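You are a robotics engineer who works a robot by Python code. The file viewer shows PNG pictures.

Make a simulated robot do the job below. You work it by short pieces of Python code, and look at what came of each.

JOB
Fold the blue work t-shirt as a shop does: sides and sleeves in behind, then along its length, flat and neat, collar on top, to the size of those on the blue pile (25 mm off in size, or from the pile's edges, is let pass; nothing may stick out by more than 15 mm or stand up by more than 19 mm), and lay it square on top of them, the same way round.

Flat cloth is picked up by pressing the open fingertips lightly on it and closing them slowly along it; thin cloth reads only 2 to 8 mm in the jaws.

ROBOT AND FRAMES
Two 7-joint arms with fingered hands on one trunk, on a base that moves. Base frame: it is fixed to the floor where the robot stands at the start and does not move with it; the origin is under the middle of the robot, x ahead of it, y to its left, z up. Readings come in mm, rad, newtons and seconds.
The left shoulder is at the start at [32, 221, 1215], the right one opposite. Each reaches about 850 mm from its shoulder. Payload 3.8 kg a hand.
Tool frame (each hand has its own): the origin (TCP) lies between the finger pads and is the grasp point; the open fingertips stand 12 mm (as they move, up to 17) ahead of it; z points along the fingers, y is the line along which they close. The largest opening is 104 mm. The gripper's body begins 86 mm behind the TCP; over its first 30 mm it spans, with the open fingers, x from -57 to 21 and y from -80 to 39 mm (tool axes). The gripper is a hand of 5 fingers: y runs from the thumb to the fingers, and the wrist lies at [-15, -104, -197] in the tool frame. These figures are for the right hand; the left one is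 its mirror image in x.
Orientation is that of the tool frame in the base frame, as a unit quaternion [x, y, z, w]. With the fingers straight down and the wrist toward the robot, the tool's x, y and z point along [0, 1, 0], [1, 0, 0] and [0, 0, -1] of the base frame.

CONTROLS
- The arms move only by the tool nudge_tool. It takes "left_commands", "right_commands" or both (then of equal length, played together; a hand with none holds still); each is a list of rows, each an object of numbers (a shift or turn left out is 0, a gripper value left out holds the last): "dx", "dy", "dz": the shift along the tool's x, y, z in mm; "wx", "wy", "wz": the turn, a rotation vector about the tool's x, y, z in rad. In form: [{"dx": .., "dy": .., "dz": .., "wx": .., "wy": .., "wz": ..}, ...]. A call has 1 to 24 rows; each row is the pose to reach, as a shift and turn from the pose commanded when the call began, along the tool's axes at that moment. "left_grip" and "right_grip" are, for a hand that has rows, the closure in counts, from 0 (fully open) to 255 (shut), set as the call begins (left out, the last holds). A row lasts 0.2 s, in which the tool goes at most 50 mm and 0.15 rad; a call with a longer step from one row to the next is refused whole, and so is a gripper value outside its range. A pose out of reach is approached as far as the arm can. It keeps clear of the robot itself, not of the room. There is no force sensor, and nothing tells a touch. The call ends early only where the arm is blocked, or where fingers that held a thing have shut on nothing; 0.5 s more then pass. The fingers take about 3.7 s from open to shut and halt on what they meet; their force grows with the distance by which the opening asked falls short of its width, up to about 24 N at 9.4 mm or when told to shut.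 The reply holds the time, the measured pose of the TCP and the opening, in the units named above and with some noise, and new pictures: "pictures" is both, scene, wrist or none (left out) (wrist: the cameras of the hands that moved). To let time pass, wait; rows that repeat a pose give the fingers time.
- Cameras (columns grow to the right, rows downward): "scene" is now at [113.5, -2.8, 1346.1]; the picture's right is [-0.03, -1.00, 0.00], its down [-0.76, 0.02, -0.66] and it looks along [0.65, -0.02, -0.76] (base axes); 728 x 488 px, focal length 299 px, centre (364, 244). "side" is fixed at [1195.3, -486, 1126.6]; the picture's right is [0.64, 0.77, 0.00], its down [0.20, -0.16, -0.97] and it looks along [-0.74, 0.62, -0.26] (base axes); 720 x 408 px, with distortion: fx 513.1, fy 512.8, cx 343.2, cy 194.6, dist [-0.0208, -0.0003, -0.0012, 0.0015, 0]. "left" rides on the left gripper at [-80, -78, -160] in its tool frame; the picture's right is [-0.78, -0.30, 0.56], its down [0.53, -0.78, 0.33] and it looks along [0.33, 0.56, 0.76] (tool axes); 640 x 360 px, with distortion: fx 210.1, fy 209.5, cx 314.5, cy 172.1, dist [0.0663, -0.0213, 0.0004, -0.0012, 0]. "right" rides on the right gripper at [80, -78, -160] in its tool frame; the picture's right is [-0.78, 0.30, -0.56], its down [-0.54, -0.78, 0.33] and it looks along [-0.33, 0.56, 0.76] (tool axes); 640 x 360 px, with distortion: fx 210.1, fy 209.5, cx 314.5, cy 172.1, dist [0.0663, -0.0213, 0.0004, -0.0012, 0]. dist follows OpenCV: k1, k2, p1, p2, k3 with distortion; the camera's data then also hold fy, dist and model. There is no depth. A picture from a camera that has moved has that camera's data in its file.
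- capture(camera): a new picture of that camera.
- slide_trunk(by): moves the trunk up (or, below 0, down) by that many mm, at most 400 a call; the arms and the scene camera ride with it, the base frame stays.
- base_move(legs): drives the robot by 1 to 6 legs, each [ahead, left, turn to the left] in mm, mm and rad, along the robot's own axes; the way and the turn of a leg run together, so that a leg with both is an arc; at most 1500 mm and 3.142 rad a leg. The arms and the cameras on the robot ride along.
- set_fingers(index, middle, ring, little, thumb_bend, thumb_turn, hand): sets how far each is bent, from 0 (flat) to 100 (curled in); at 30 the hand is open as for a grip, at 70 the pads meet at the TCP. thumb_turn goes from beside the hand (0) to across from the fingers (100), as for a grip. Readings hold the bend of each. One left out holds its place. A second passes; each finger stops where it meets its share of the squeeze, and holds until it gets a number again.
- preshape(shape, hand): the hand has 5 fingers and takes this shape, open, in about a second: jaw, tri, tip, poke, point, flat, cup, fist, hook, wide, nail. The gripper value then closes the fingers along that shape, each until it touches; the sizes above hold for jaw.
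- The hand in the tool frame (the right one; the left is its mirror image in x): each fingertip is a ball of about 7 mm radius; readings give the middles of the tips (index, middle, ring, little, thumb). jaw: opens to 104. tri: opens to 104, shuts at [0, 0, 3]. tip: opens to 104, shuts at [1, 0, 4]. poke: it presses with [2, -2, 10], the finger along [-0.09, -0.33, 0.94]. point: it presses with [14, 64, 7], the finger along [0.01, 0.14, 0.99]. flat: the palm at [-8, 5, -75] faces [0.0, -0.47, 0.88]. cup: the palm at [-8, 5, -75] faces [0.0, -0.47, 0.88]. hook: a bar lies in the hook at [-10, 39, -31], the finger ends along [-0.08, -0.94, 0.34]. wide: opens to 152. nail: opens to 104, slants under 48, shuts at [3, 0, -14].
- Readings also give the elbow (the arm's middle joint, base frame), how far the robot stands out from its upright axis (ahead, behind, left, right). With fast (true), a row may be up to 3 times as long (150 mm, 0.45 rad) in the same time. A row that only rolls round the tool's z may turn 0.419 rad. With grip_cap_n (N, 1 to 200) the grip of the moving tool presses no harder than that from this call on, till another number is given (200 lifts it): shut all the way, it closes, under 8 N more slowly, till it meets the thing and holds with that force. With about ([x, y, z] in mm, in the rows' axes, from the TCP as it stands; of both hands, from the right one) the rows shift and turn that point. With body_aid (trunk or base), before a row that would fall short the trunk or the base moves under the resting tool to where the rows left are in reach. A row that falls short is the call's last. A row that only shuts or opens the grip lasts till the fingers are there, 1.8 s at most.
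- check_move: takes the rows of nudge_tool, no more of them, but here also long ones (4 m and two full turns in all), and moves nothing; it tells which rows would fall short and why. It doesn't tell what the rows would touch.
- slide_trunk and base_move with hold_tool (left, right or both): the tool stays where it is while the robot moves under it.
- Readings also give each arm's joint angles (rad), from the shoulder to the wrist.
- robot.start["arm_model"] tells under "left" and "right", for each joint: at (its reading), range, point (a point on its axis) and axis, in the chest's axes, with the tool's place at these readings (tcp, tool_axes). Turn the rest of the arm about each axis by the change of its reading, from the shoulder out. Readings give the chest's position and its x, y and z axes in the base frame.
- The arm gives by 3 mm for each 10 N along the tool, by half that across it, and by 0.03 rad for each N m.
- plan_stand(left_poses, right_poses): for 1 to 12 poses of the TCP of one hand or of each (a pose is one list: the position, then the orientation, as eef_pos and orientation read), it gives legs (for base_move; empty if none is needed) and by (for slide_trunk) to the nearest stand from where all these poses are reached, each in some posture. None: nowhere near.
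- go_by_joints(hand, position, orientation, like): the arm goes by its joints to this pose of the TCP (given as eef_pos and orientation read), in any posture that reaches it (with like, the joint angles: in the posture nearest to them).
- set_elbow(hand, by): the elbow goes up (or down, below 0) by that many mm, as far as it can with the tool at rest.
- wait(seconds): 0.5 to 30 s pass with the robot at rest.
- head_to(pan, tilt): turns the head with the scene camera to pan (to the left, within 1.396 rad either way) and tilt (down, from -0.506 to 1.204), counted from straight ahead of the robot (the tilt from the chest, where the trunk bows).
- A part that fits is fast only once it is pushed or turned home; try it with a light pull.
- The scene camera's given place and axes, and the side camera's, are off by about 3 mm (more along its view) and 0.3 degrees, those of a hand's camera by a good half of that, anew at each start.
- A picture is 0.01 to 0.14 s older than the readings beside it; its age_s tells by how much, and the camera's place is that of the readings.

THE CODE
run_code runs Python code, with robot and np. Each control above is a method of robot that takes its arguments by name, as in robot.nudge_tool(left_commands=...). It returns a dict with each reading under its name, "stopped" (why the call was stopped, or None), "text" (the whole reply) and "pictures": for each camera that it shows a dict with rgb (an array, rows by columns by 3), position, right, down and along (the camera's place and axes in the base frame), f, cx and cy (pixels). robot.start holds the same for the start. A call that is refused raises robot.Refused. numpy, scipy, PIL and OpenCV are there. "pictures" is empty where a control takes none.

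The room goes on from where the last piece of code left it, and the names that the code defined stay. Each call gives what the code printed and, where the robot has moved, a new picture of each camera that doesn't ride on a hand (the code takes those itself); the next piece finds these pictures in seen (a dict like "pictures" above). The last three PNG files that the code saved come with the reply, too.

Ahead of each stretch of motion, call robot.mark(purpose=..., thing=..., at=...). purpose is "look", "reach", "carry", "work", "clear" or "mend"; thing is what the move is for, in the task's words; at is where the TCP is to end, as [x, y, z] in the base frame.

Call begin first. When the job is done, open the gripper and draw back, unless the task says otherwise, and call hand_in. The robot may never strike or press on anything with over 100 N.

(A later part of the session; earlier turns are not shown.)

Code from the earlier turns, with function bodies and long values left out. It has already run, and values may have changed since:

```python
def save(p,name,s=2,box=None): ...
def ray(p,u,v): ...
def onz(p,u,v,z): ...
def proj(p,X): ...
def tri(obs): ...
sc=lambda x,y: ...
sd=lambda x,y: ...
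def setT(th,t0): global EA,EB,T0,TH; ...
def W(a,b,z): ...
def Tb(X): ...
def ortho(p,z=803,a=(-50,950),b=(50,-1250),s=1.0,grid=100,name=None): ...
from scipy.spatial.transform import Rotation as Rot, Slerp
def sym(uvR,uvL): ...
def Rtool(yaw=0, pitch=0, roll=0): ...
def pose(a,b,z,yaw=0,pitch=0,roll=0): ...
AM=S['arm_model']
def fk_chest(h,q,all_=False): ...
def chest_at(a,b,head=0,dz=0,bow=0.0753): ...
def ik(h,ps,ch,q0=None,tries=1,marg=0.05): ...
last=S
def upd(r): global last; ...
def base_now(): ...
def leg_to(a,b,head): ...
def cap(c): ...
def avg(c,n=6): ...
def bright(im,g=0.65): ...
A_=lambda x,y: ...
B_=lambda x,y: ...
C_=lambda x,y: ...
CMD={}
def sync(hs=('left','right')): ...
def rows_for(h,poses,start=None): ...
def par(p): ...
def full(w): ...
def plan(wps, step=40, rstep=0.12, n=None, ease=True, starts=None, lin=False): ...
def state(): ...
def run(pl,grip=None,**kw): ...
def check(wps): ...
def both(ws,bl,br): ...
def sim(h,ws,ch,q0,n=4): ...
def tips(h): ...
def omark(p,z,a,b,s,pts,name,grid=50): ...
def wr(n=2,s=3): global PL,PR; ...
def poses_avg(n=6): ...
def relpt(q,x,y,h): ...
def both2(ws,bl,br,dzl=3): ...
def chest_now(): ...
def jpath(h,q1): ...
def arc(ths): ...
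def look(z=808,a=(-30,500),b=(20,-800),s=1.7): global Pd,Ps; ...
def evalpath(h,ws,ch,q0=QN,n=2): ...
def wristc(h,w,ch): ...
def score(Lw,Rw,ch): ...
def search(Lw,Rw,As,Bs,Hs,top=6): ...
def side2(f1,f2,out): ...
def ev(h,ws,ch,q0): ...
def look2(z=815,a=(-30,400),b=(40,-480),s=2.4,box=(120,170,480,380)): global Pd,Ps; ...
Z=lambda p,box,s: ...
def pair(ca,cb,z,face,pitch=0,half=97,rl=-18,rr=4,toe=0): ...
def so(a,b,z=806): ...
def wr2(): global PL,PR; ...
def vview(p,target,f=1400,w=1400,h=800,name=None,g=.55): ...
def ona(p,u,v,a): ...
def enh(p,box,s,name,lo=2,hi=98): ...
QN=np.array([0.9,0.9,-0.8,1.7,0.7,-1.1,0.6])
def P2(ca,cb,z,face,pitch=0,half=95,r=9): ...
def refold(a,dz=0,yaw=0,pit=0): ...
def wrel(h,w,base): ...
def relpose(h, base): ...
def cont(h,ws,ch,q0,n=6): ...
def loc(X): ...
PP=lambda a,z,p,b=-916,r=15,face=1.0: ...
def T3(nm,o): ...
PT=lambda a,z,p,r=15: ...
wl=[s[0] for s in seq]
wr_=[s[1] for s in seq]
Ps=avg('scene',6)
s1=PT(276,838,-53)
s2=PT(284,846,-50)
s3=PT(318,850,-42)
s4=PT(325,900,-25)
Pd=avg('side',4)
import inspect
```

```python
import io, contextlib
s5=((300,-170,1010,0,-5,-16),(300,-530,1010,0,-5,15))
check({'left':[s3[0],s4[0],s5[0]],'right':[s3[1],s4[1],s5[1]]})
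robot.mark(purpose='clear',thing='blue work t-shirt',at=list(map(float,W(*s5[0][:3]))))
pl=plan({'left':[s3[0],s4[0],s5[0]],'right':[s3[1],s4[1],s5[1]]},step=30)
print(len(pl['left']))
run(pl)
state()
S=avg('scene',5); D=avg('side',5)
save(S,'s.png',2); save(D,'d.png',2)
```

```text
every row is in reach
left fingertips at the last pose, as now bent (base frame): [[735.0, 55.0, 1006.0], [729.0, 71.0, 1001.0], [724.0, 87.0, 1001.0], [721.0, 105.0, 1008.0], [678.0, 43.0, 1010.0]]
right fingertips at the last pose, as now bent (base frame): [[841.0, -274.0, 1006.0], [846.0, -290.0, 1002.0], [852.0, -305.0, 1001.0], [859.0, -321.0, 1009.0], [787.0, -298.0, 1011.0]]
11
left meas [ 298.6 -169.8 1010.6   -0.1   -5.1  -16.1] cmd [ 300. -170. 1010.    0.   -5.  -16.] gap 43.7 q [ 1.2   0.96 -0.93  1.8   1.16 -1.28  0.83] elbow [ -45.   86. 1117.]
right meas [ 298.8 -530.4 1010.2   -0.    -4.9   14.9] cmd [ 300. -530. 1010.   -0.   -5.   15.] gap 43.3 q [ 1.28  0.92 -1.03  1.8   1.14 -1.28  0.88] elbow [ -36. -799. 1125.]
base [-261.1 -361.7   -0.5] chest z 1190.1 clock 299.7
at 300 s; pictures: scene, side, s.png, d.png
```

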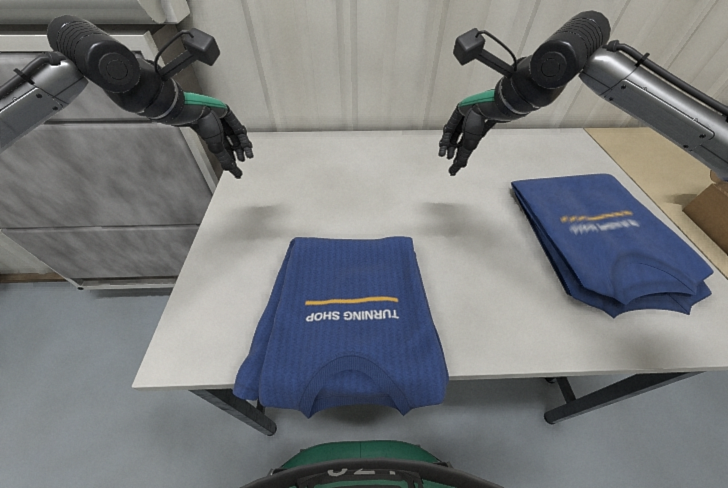

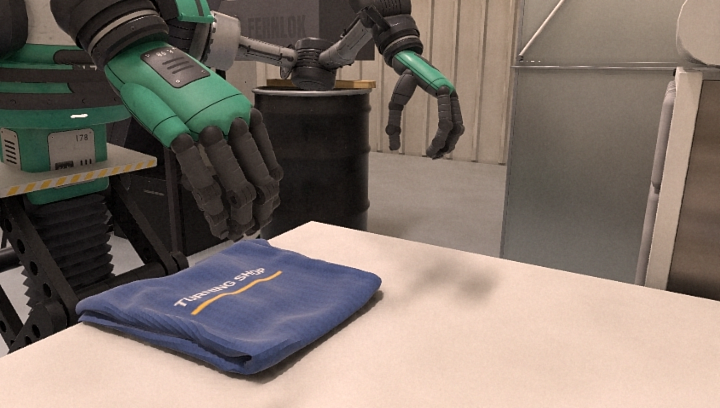

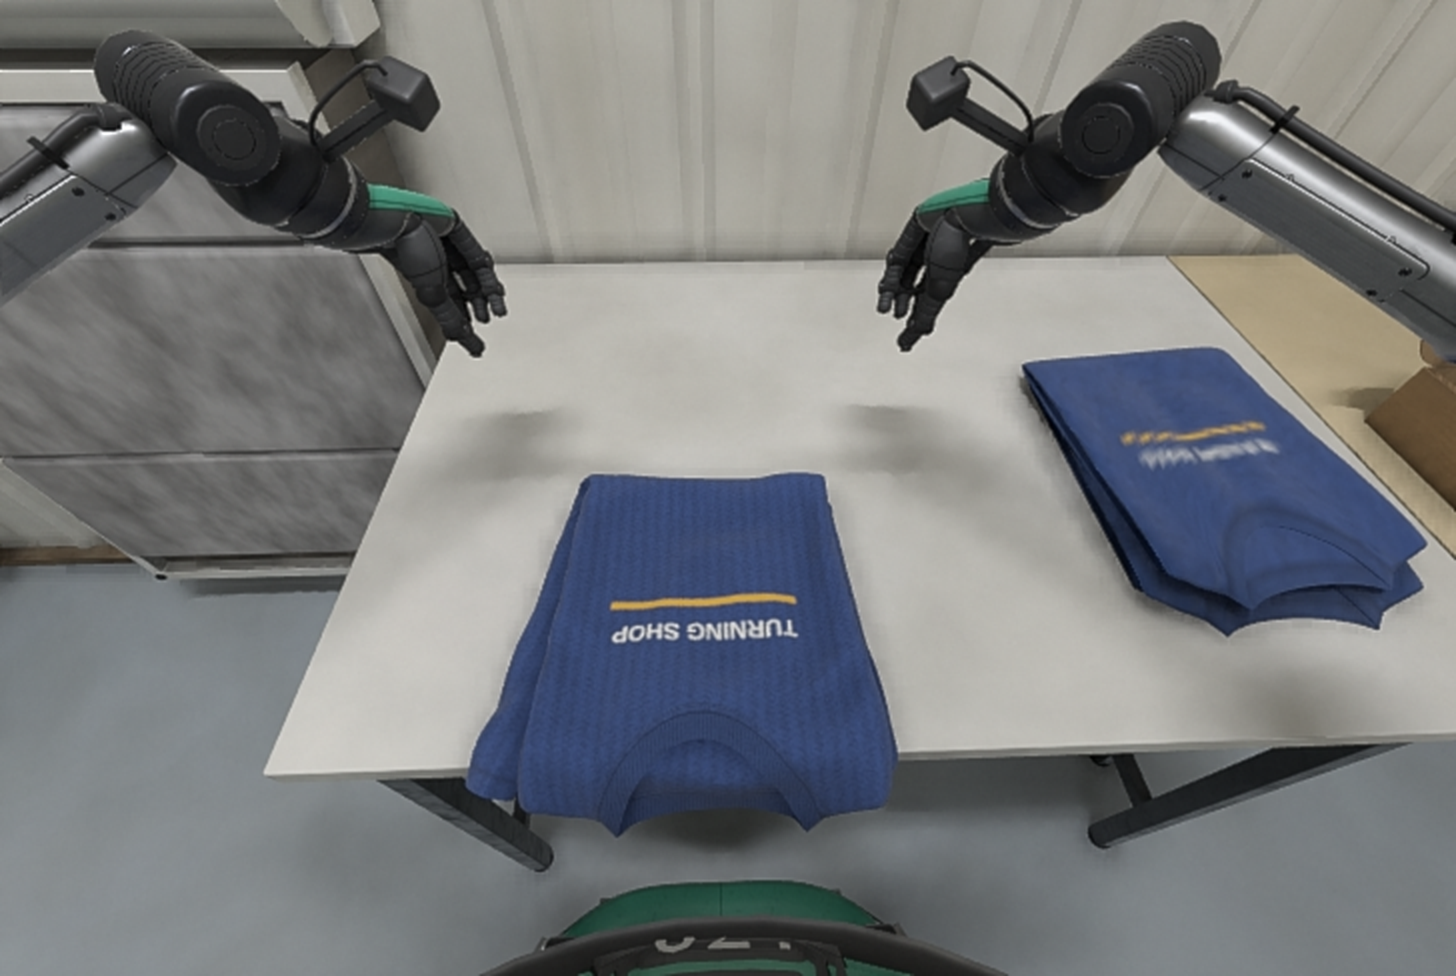

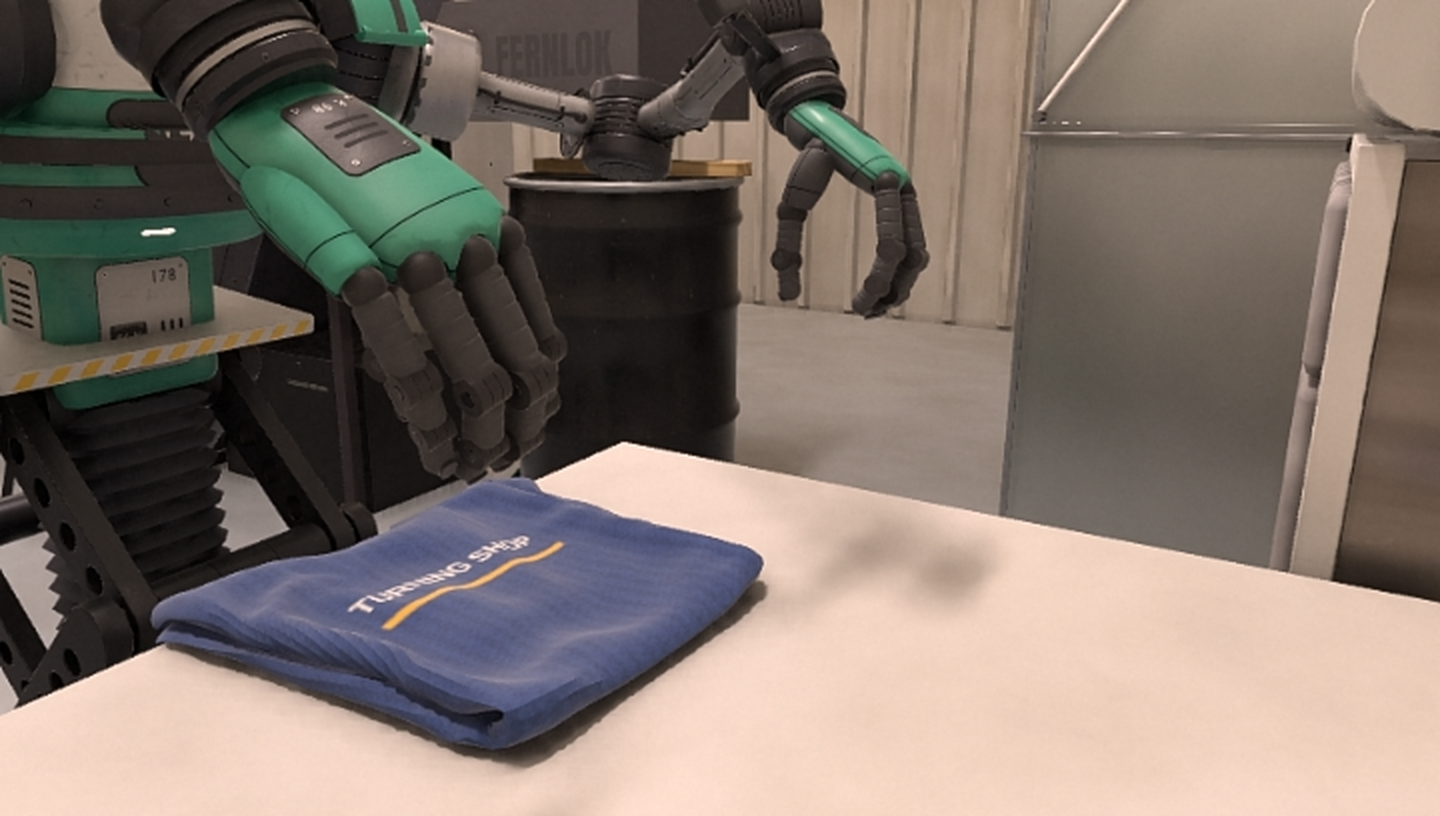

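```python
PL=avg('left',5); PR=avg('right',5)
save(dict(rgb=bright(PL['rgb'])),'l.png',2.2); save(dict(rgb=bright(PR['rgb'])),'r.png',2.2)
omark(S,822,(-120,340),(-560,-120),2.4,[],'o.png',50)
```

```text
Traceback (most recent call last):
  File "code125", line 3, in <module>
    omark(S,822,(-120,340),(-560,-120),2.4,[],'o.png',50)
    ~~~~~^^^^^^^^^^^^^^^^^^^^^^^^^^^^^^^^^^^^^^^^^^^^^^^^
  File "code13", line 5, in omark
    im=ortho(p,z=z,a=a,b=b,s=s,grid=grid);im=Image.fromarray(bright(im,0.8));d=ImageDraw.Draw(im)
  File "code3", line 23, in ortho
    im=cv2.remap(p['rgb'],uv[...,0],uv[...,1],cv2.INTER_CUBIC)
cv2.error: OpenCV(4.12.0) /io/opencv/modules/imgproc/src/imgwarp.cpp:1703: error: (-215:Assertion failed) !_map1.empty() in function 'remap'
at 300 s; pictures: l.png, r.png
```

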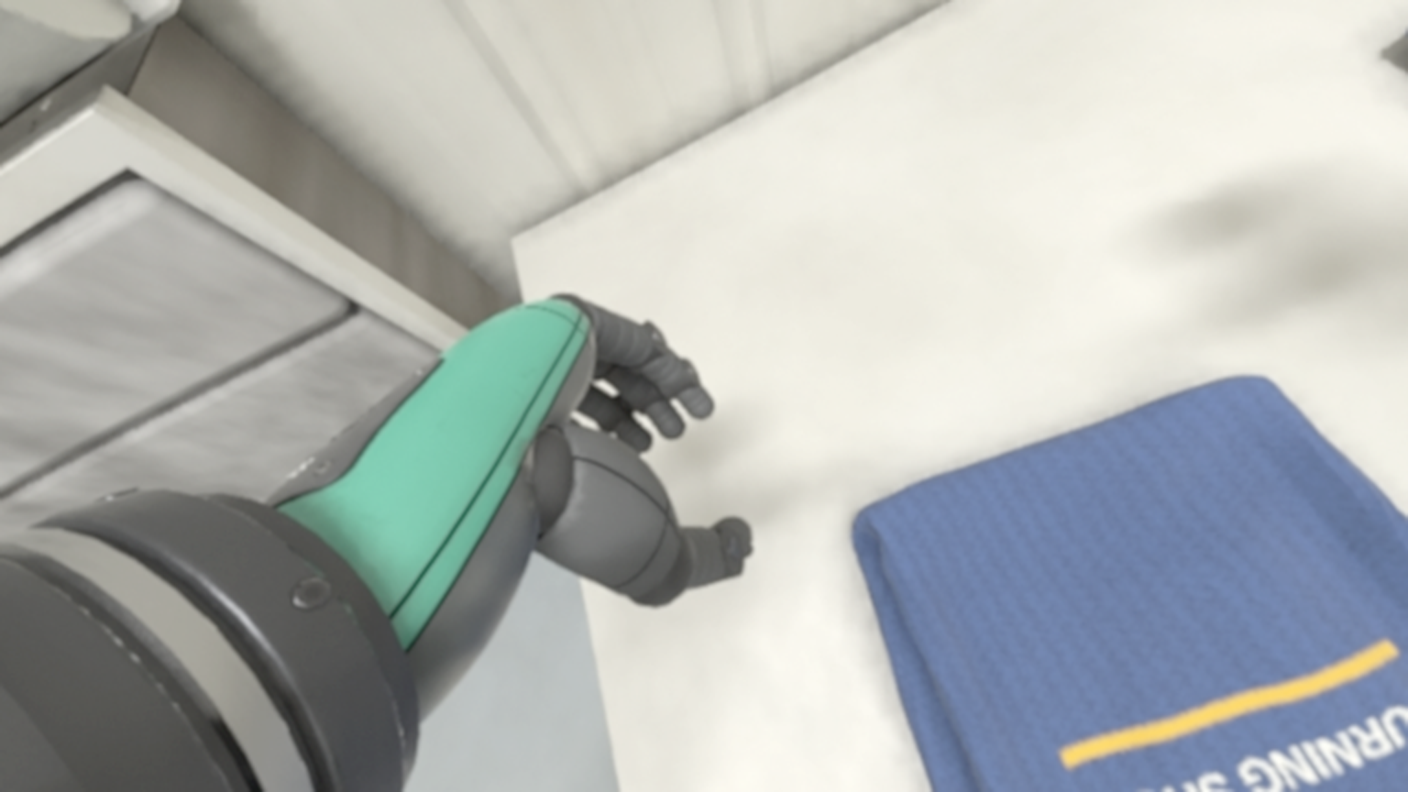

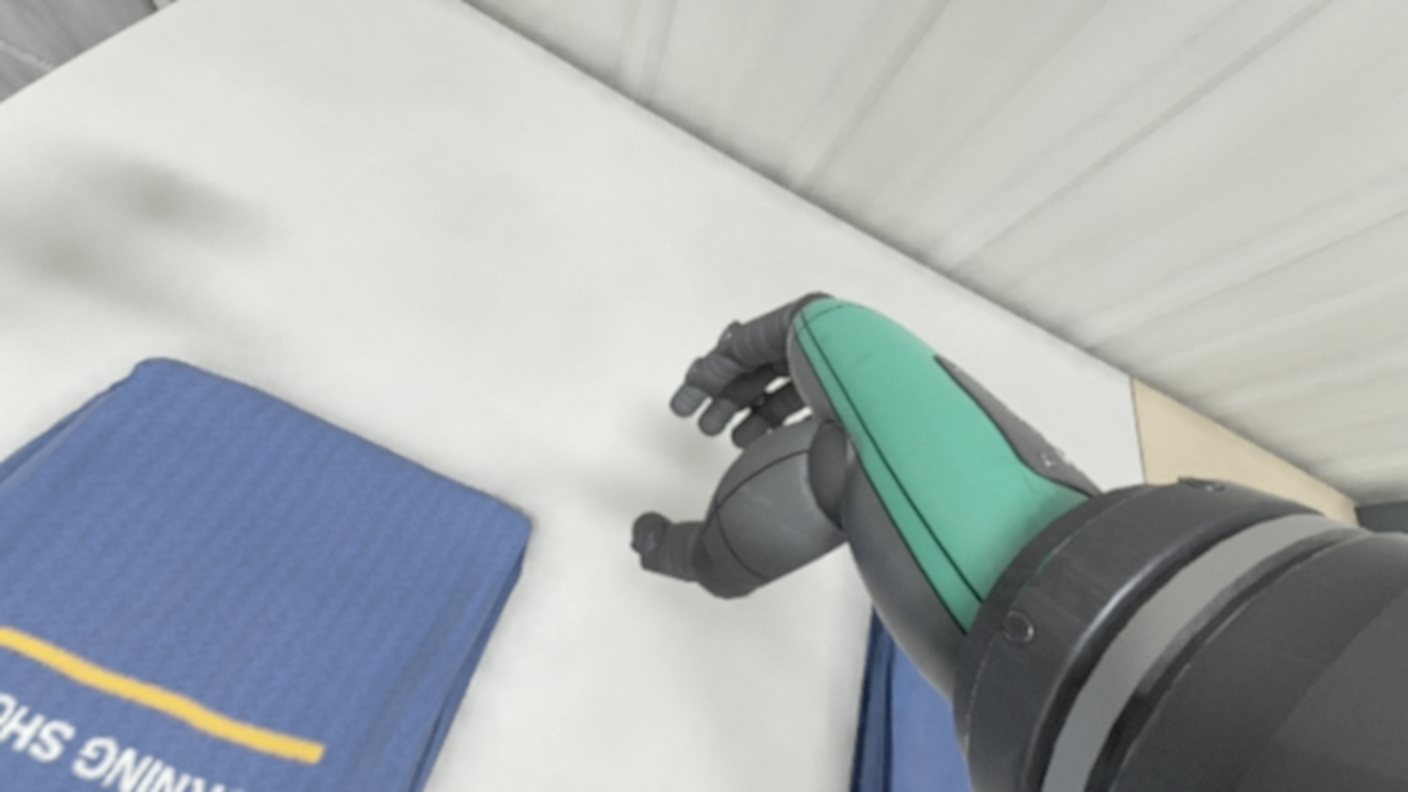

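```python
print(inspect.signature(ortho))
omark(S,822,(340,-120),(-120,-560),2.4,[],'o.png',50) if False else None
for aa,bb in [((-120,340),(-120,-560)),((340,-120),(-120,-560)),((340,-120),(-560,-120))]:
    try:
        omark(S,822,aa,bb,2.4,[],'o.png',50); print('ok',aa,bb); break
    except Exception as e: print('no',aa,bb)
V=vview(D,W(130,-350,815),f=2200,w=1500,h=750,name='v.png')
```

```text
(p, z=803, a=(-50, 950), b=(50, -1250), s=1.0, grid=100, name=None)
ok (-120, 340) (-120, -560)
at 300 s; pictures: o.png, v.png
```

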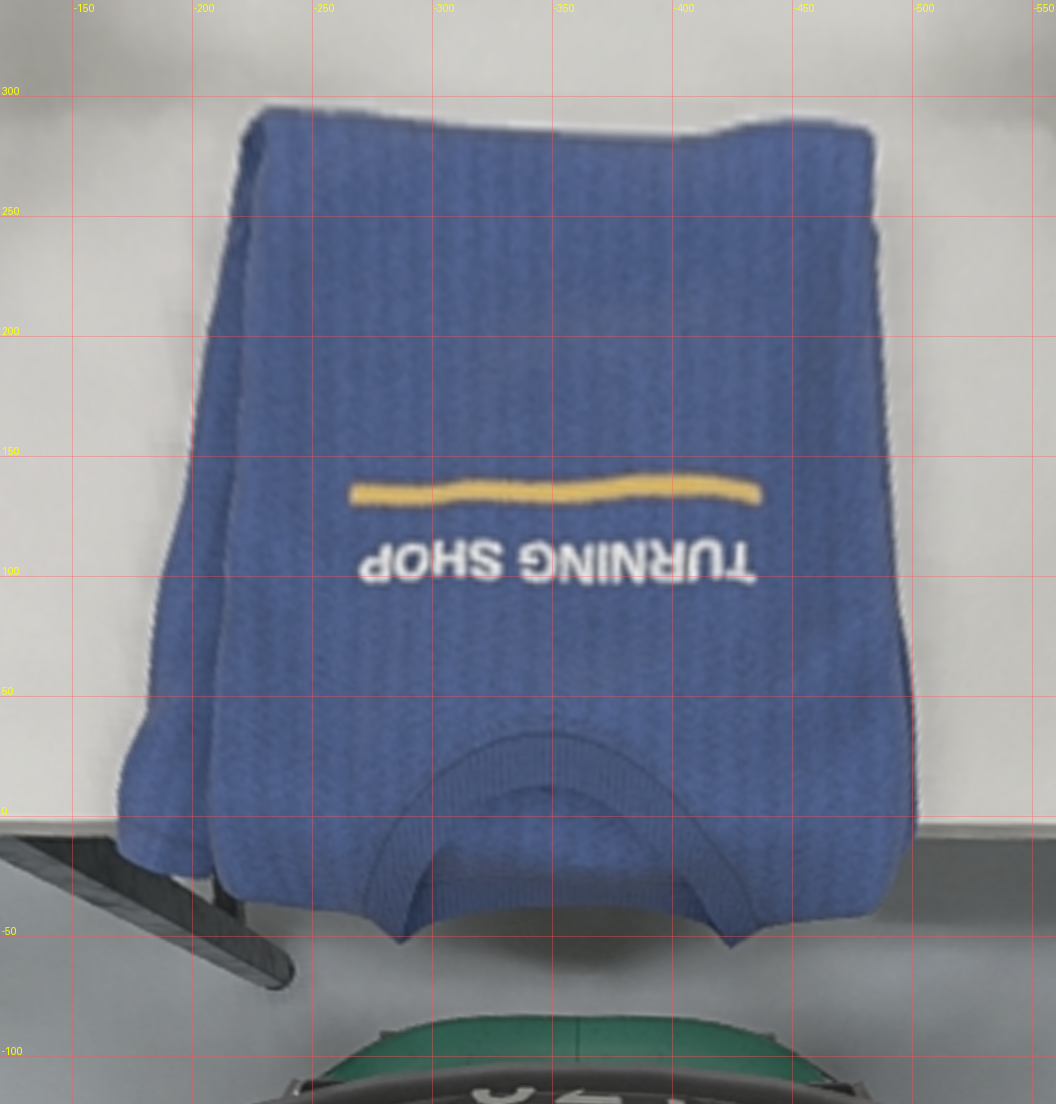

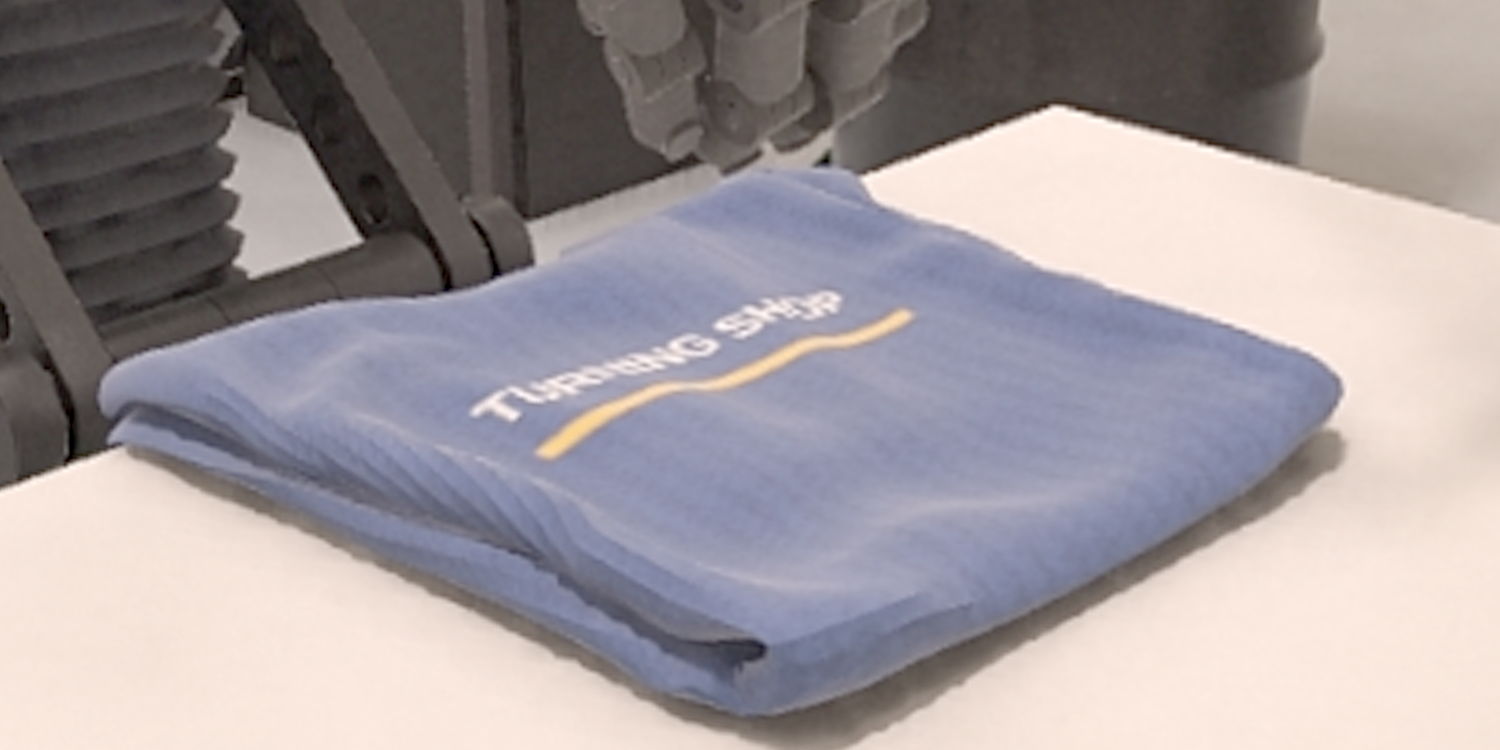

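```python
def barpts(p,box=None):
    im=p['rgb'].astype(float)
    m=(im[...,0]-im[...,2]>45)&(im[...,0]>120)
    if box: 
        mm=np.zeros_like(m); mm[box[1]:box[3],box[0]:box[2]]=1; m&=mm.astype(bool)
    return m
# bar centreline in scene
im=S['rgb'].astype(float); y=np.clip(im[...,0]-im[...,2]+30,0,None)
sc=[]
for u in range(308,397,6):
    col=y[293:309,u]; sc.append((u,293+(col*np.arange(16)).sum()/col.sum()))
imd=D['rgb'].astype(float); yd=np.clip(imd[...,0]-imd[...,2]+10,0,None)
dc=[]
for u in range(194,281):
    v0=int(313-(u-192)*41/90)
    col=yd[v0-7:v0+7,u]; dc.append((u,v0-7+(col*np.arange(14)).sum()/max(col.sum(),1)))
for s_ in sc:
    best=None
    for d_ in dc:
        X,res=tri([(S,*s_),(D,*d_)]) if True else None
        r=np.max(np.abs(res))
        if best is None or r<best[0]: best=(r,X)
    print(np.round(Tb(best[1]),1),round(best[0],2))
```

```text
[ 135.7 -272.2  815.3] 1.3
[ 136.8 -281.6  816.5] 0.1
[ 136.6 -292.9  815.9] 0.0
[ 136.9 -304.3  816.6] 0.2
[ 137.2 -315.6  819. ] 0.2
[ 135.8 -326.9  821. ] 0.2
[ 135.7 -337.8  820.7] 0.1
[ 135.9 -348.7  820.2] 0.2
[ 135.8 -360.1  820.1] 0.1
[ 136.5 -371.1  821.2] 0.2
[ 136.5 -382.2  824.1] 0.1
[ 135.1 -393.4  826.7] 0.0
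[ 134.9 -404.2  827.3] 0.1
[ 134.7 -415.7  826.9] 0.2
[ 133.8 -426.9  825.2] 0.3
at 300 s; pictures: none, as the robot has not moved
```

```python
print(QN() if callable(QN) else QN)
ch=chest_now()
RW=[(60,-420,1000,60,0,0),(30,-225,900,90,0,0),(25,-215,836,90,0,0),(35,-250,900,90,10,0),(75,-350,930,90,25,0)]
LW=[(100,-80,980,-50,10,0),(45,-80,930,-90,15,0),(40,-180,822,-90,12,0),(45,-230,870,-90,30,0),(55,-300,865,-90,45,0),(45,-260,830,-90,40,0)]
q0={h:np.array(last[h+'_joints']) if h+'_joints' in last else None for h in ['left','right']}
print([k for k in last.keys()])
```

```text
[ 0.9  0.9 -0.8  1.7  0.7 -1.1  0.6]
['stopped', 'text', 'clock', 'left_eef_pos', 'left_orientation', 'left_finger_gap', 'left_shape', 'left_bend', 'left_fingertips', 'left_joint angles', 'left_elbow', 'right_eef_pos', 'right_orientation', 'right_finger_gap', 'right_shape', 'right_bend', 'right_fingertips', 'right_joint angles', 'right_elbow', "left joints allow a turn about the tool's z of", "right joints allow a turn about the tool's z of", 'trunk travel left (down, up)', 'robot x, y, heading', 'stands out', 'chest position', 'chest axes', 'head pan, tilt', 'pictures']
at 300 s; pictures: none, as the robot has not moved
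```

```python
q0={h:np.array(last[h+'_joint angles']) for h in ['left','right']}
cur={h:tuple(par(CMD[h])) for h in q0}
print({h:np.round(AM[h]['range'],2).tolist() if isinstance(AM[h],dict) and 'range' in AM[h] else None for h in q0})
def rep(h,ws,ch,q):
    e,Q=cont(h,ws,ch,q)
    Q=np.array(Q); rg=np.array(AM[h]['range']); M=np.minimum(Q-rg[:,0],rg[:,1]-Q); i,j=np.unravel_index(np.argmin(M),M.shape)
    return f'e{e:.0f} m{M.min():.2f} j{j+1}@{i}'
for (a,b,dz) in [(-261,-362,-30),(-350,-350,-30),(-400,-350,-30),(-450,-350,-30),(-350,-280,-30),(-400,-280,-30),(-400,-280,0),(-450,-280,-30)]:
    ch=chest_at(a,b,0,dz)
    sh=lambda w:(w[0]+a+261,w[1]+b+362)+tuple(w[2:])
    print(a,b,dz,'L',rep('left',[sh(cur['left'])]+LW,ch,q0['left']),'R',rep('right',[sh(cur['right'])]+RW,ch,q0['right']))
```

```text
{'left': [[-1.15, 2.97], [-0.4, 2.57], [-2.57, 2.57], [0.03, 2.51], [-2.86, 2.86], [-2.01, 2.01], [-3.0, 3.0]], 'right': [[-1.15, 2.97], [-0.4, 2.57], [-2.57, 2.57], [0.03, 2.51], [-2.86, 2.86], [-2.01, 2.01], [-3.0, 3.0]]}
-261 -362 -30 L e0 m0.05 j5@29 R e4 m0.05 j4@6
-350 -350 -30 L e0 m0.39 j5@30 R e0 m0.34 j4@6
-400 -350 -30 L e0 m0.55 j5@30 R e0 m0.54 j4@6
-450 -350 -30 L e0 m0.52 j6@12 R e0 m0.54 j2@18
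-350 -280 -30 L e0 m0.39 j4@6 R e0 m0.33 j4@6
-400 -280 -30 L e0 m0.58 j4@6 R e0 m0.52 j4@6
-400 -280 0 L e0 m0.60 j4@6 R e0 m0.53 j4@6
-450 -280 -30 L e0 m0.64 j6@12 R e0 m0.73 j6@0
at 300 s; pictures: none, as the robot has not moved
```

```python
robot.mark(purpose='mend',thing='top shirt of the blue pile',at=list(map(float,W(495,-990,828))))
lg=leg_to(-218,-810,0); print(lg)
r=upd(robot.base_move(legs=[lg] if np.ndim(lg)==1 else lg)); print(r['stopped'] if r else last['stopped'])
sync(); state()
S2=avg('scene',5); PL2=avg('left',4); PR2=avg('right',4)
omark(S2,830,(40,540),(-700,-1130),2.2,[],'o.png',50)
save(dict(rgb=bright(PL2['rgb'])),'l.png',2.2); save(dict(rgb=bright(PR2['rgb'])),'r.png',2.2)
```

```text
[44.887258284512264, -448.0889665519929, 0.008159265358979317]
None
left meas [ 341.5 -611.1 1010.6    0.3   -4.9  -16.2] cmd [ 341.5 -611.1 1010.6    0.3   -4.9  -16.2] gap 43.7 q [ 1.2   0.96 -0.93  1.8   1.16 -1.28  0.83] elbow [  -5. -358. 1117.]
right meas [ 343.5 -971.5 1010.6    0.3   -5.1   14.8] cmd [ 343.5 -971.5 1010.6    0.3   -5.1   14.8] gap 43.3 q [ 1.28  0.92 -1.03  1.79  1.14 -1.28  0.88] elbow [   11. -1243.  1125.]
base [-215.1 -810.8    0. ] chest z 1190.0 clock 302.6
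at 303 s; pictures: scene, side, o.png, l.png, r.png
```

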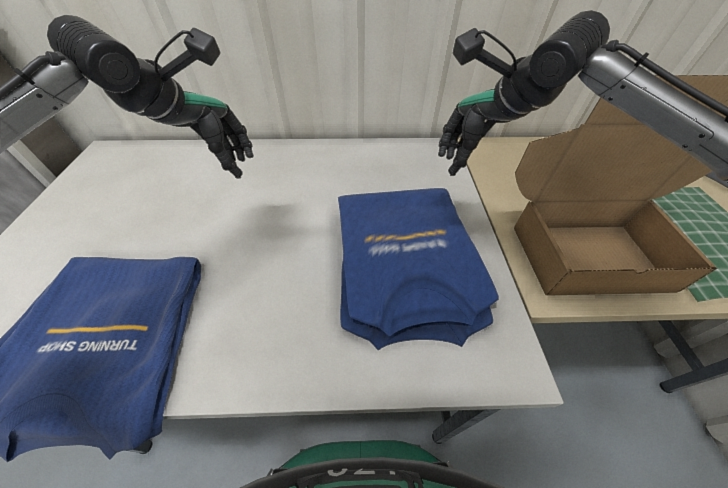

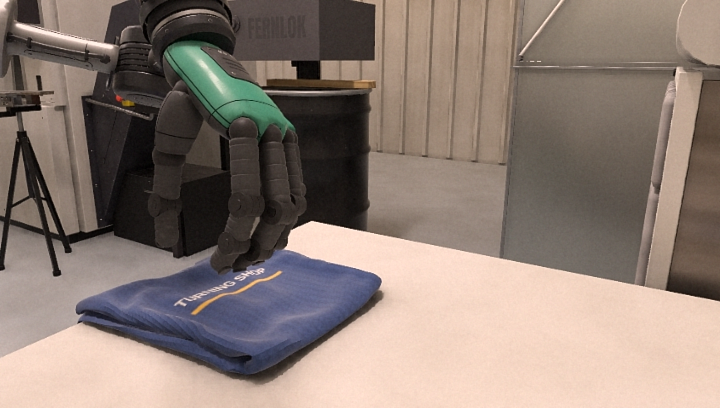

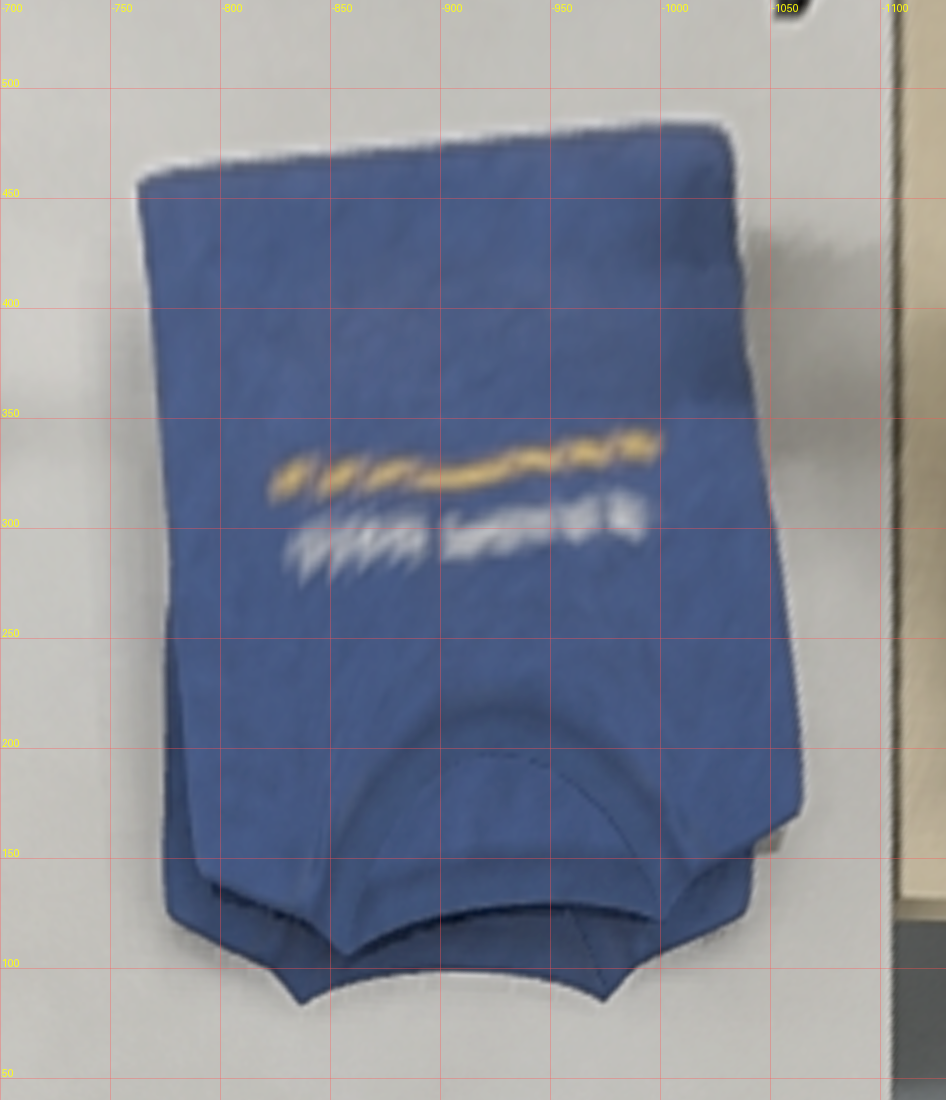

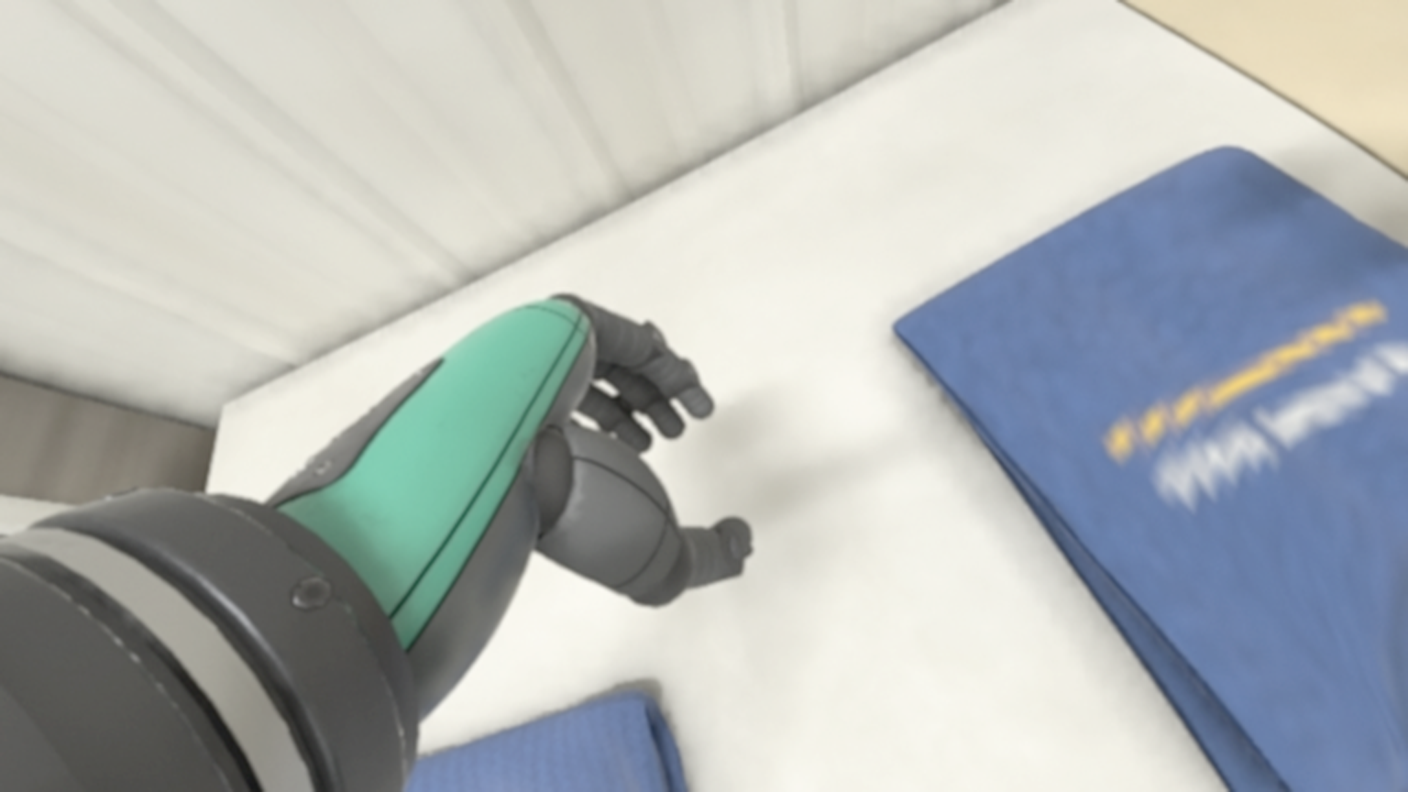

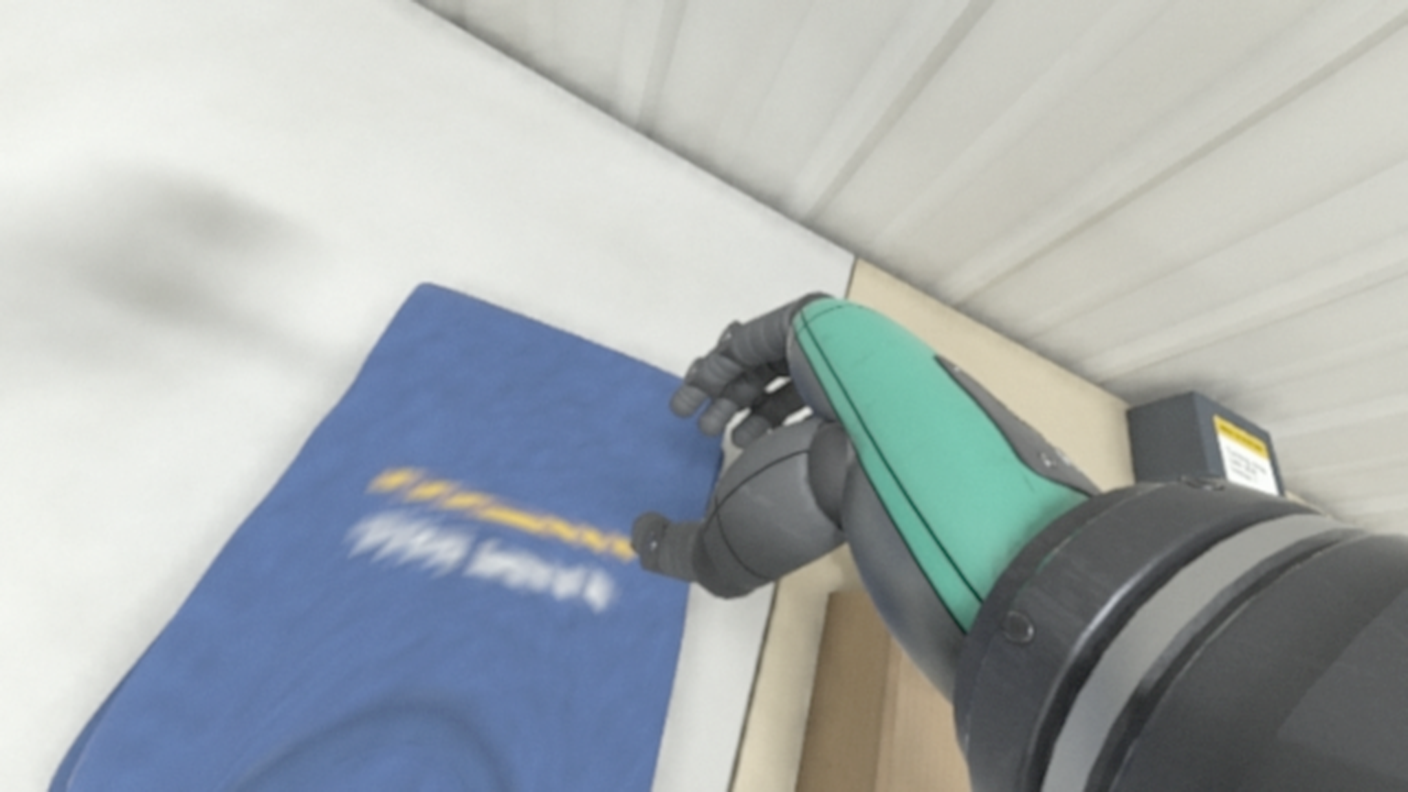

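```python
OPEN=np.array([[6,59,3],[-11,59,4],[-28,60,0],[-43,57,-19],[0,-60,2]],float)
def tipat(h,w,T=OPEN):
    p=pose(*full(w)); R=Rot.from_quat(p[3:]); t=T*([-1,1,1] if h=='left' else [1,1,1])
    return np.array([Tb(np.array(p[:3])+R.apply(x)) for x in t])
# edge heights by triangulation
T3('far left corner',[(S2,338.5,196.3),(PL2,895/2.2,326/2.2),(PR2,424/2.2,284/2.2)])
T3('far right corner',[(S2,446.5,188.3),(PL2,1235/2.2,147/2.2)])
Lw=[(400,-770,915,0,-10,-14),(432,-797,870,0,-13,-14),(428,-797,842,0,-13,-14),(415,-797,842,0,-13,-14),(392,-812,842,0,-13,-14)]
Rw=[(420,-985,915,0,-10,8),(448,-990,870,0,-13,7),(444,-990,842,0,-13,7),(432,-990,842,0,-13,7),(395,-1005,842,0,-13,7)]
for h,ws in (('left',Lw),('right',Rw)):
    for w in ws[2:]: print(h,np.round(tipat(h,w)).tolist())
check({'left':Lw,'right':Rw})
```

```text
far left corner [ 446.9 -766.1  839.4] [[0.3, 0.2], [-1.0, -1.8], [-1.4, 1.4]]
far right corner [  459.1 -1024.    847.5] [[-0.2, 0.3], [0.3, -0.6]]
left [[485.0, -804.0, 827.0], [484.0, -787.0, 822.0], [485.0, -770.0, 822.0], [485.0, -751.0, 837.0], [369.0, -797.0, 854.0]]
left [[472.0, -804.0, 827.0], [471.0, -787.0, 822.0], [472.0, -770.0, 822.0], [472.0, -751.0, 837.0], [356.0, -797.0, 854.0]]
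left [[449.0, -819.0, 827.0], [448.0, -802.0, 822.0], [449.0, -785.0, 822.0], [449.0, -766.0, 837.0], [333.0, -812.0, 854.0]]
right [[501.0, -984.0, 827.0], [500.0, -1000.0, 824.0], [502.0, -1018.0, 825.0], [503.0, -1035.0, 842.0], [385.0, -990.0, 854.0]]
right [[489.0, -984.0, 827.0], [488.0, -1000.0, 824.0], [490.0, -1018.0, 825.0], [491.0, -1035.0, 842.0], [373.0, -990.0, 854.0]]
right [[452.0, -999.0, 827.0], [451.0, -1015.0, 824.0], [453.0, -1033.0, 825.0], [454.0, -1050.0, 842.0], [336.0, -1005.0, 854.0]]
every row is in reach
left fingertips at the last pose, as now bent (base frame): [[1020.0, -528.0, 833.0], [1013.0, -513.0, 829.0], [1009.0, -496.0, 829.0], [1007.0, -478.0, 836.0], [965.0, -540.0, 846.0]]
right fingertips at the last pose, as now bent (base frame): [[1079.0, -698.0, 832.0], [1084.0, -714.0, 830.0], [1090.0, -729.0, 832.0], [1098.0, -744.0, 842.0], [1026.0, -721.0, 846.0]]
at 303 s; pictures: scene, side
```

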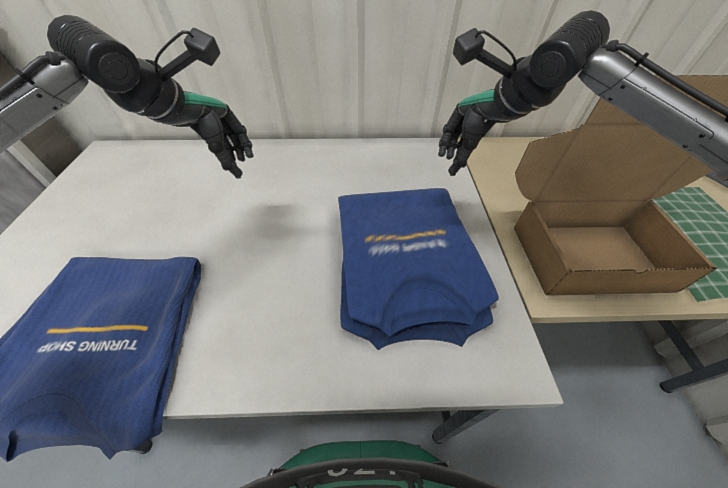

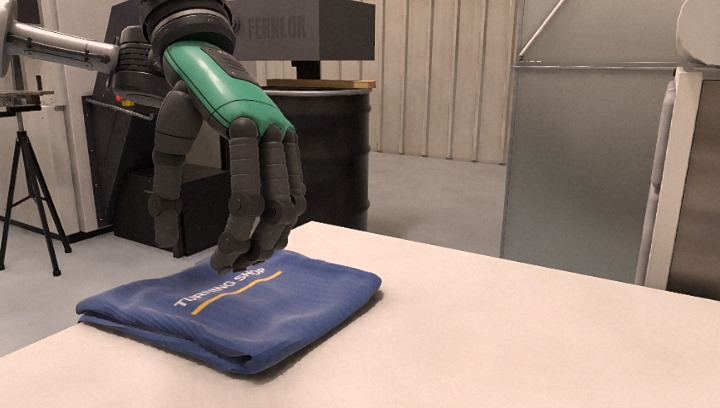

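```python
save(dict(rgb=bright(S['rgb'])),'a.png',6,box=(500,165,728,325))
save(dict(rgb=bright(S2['rgb'])),'b.png',6,box=(325,180,515,360))
```

```text
at 303 s; pictures: a.png, b.png
```

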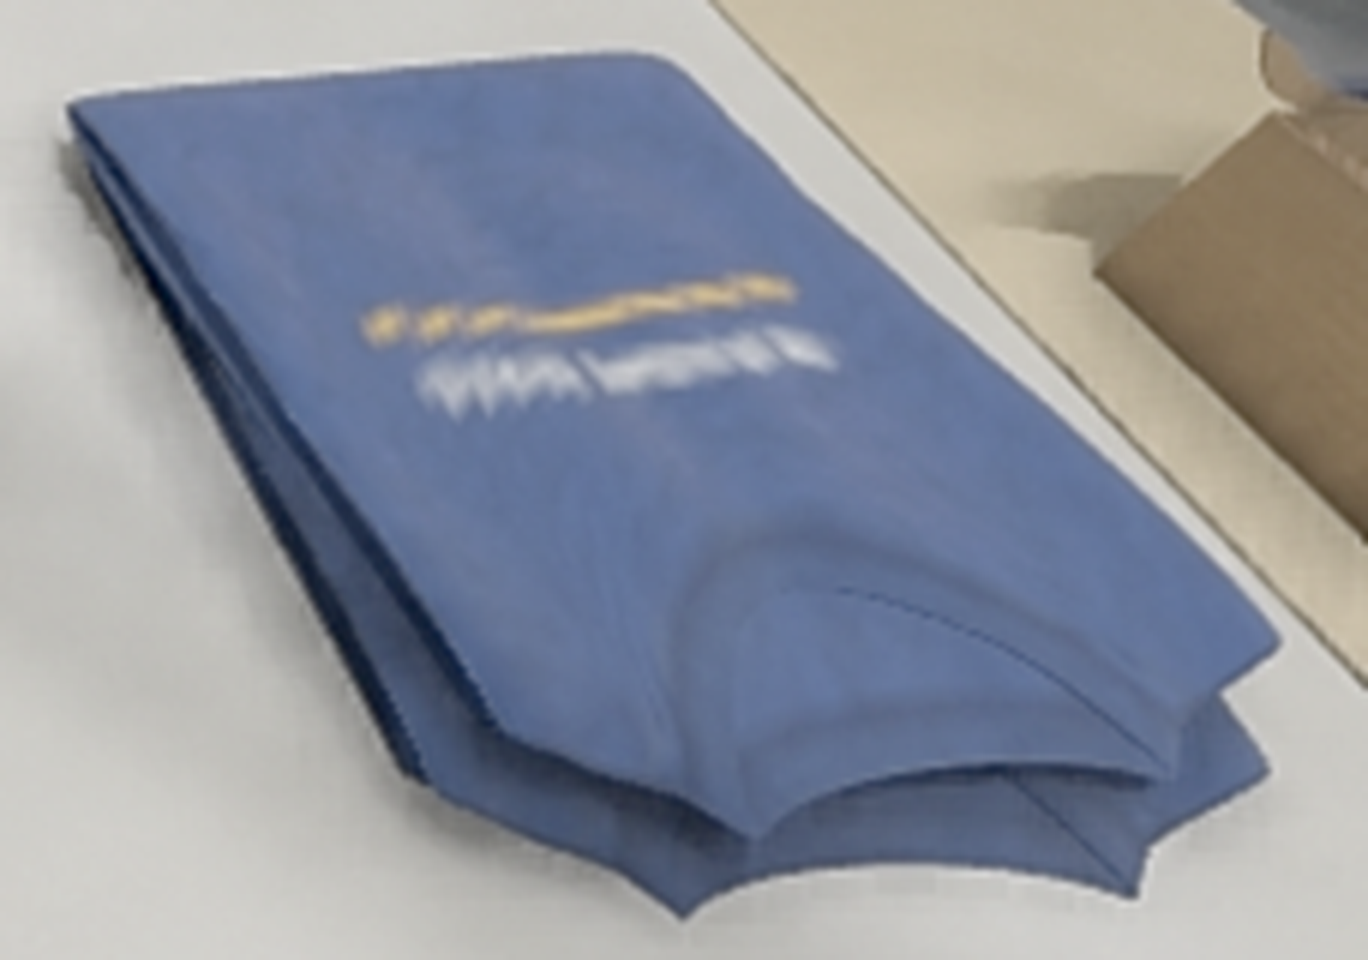

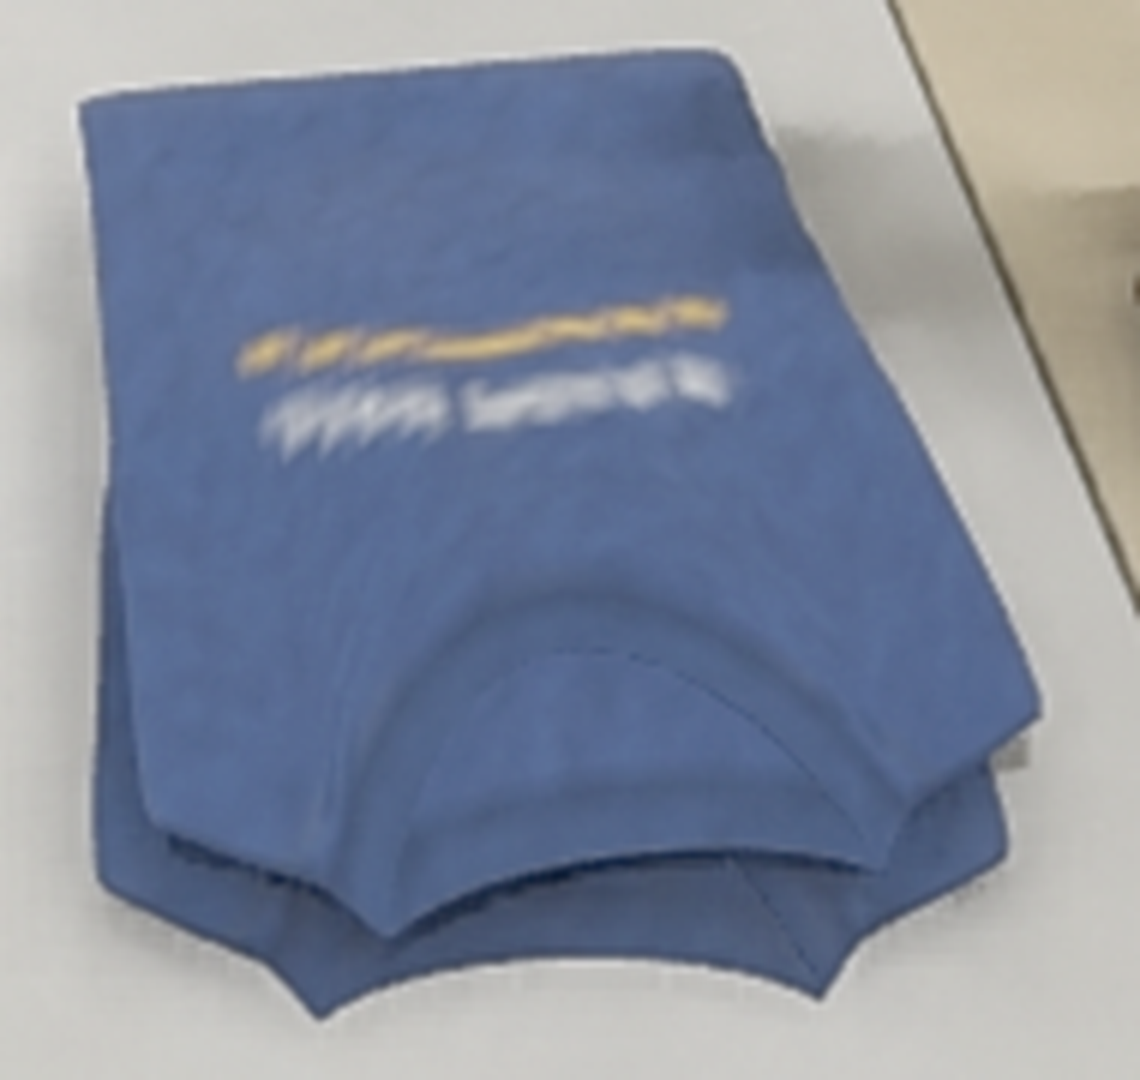

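```python
A=lambda x,y:(S,500+x/6-0.5,165+y/6-0.5); B=lambda x,y:(S2,325+x/6-0.5,180+y/6-0.5)
for nm,a,b in [('far L',(68,104),(80,103)),('far R',(665,56),(725,54)),('top tip L',(752,842),(388,940)),('top tip R',(1178,782),(885,873)),('top sh L',(497,730),(152,822)),('top sh R',(1280,646),(1041,716)),
               ('low tip L',(684,918),(321,1021)),('low tip R',(1137,898),(821,1000)),('low sh L',(425,783),(102,884)),('low sh R',(1268,770),(1006,856)),('bar L',(365,332),(240,358)),('bar R',(793,290),(724,313))]:
    T3(nm,[A(*a),B(*b)])
```

```text
far L [ 457.3 -762.8  828.7] [[-0.0, -0.3], [0.0, 0.3]]
far R [  471.9 -1026.8   836.1] [[-0.0, -0.3], [0.0, 0.3]]
top tip L [ 110.3 -858.8  817. ] [[-0.0, -0.0], [-0.0, 0.1]]
top tip R [  126.3 -1007.3   816.7] [[-0.1, -0.1], [0.0, 0.1]]
top sh L [ 145.7 -791.2  826.6] [[0.2, 0.6], [-0.1, -0.7]]
top sh R [  169.1 -1063.4   828.9] [[-0.2, -0.5], [0.1, 0.6]]
low tip L [  93.9 -839.2  799.7] [[-0.0, 0.0], [-0.0, 0.0]]
low tip R [  95.4 -985.1  800. ] [[-0.1, -0.1], [0.0, 0.1]]
low sh L [ 137.3 -775.4  806.3] [[0.4, 1.3], [-0.2, -1.4]]
low sh R [  133.  -1047.6   810.8] [[-0.1, -0.2], [0.1, 0.3]]
bar L [ 315.3 -822.9  834.2] [[-0.0, -0.4], [0.0, 0.4]]
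bar R [ 332.3 -998.2  833.5] [[-0.1, -0.4], [0.0, 0.5]]
at 303 s; pictures: none, as the robot has not moved
```

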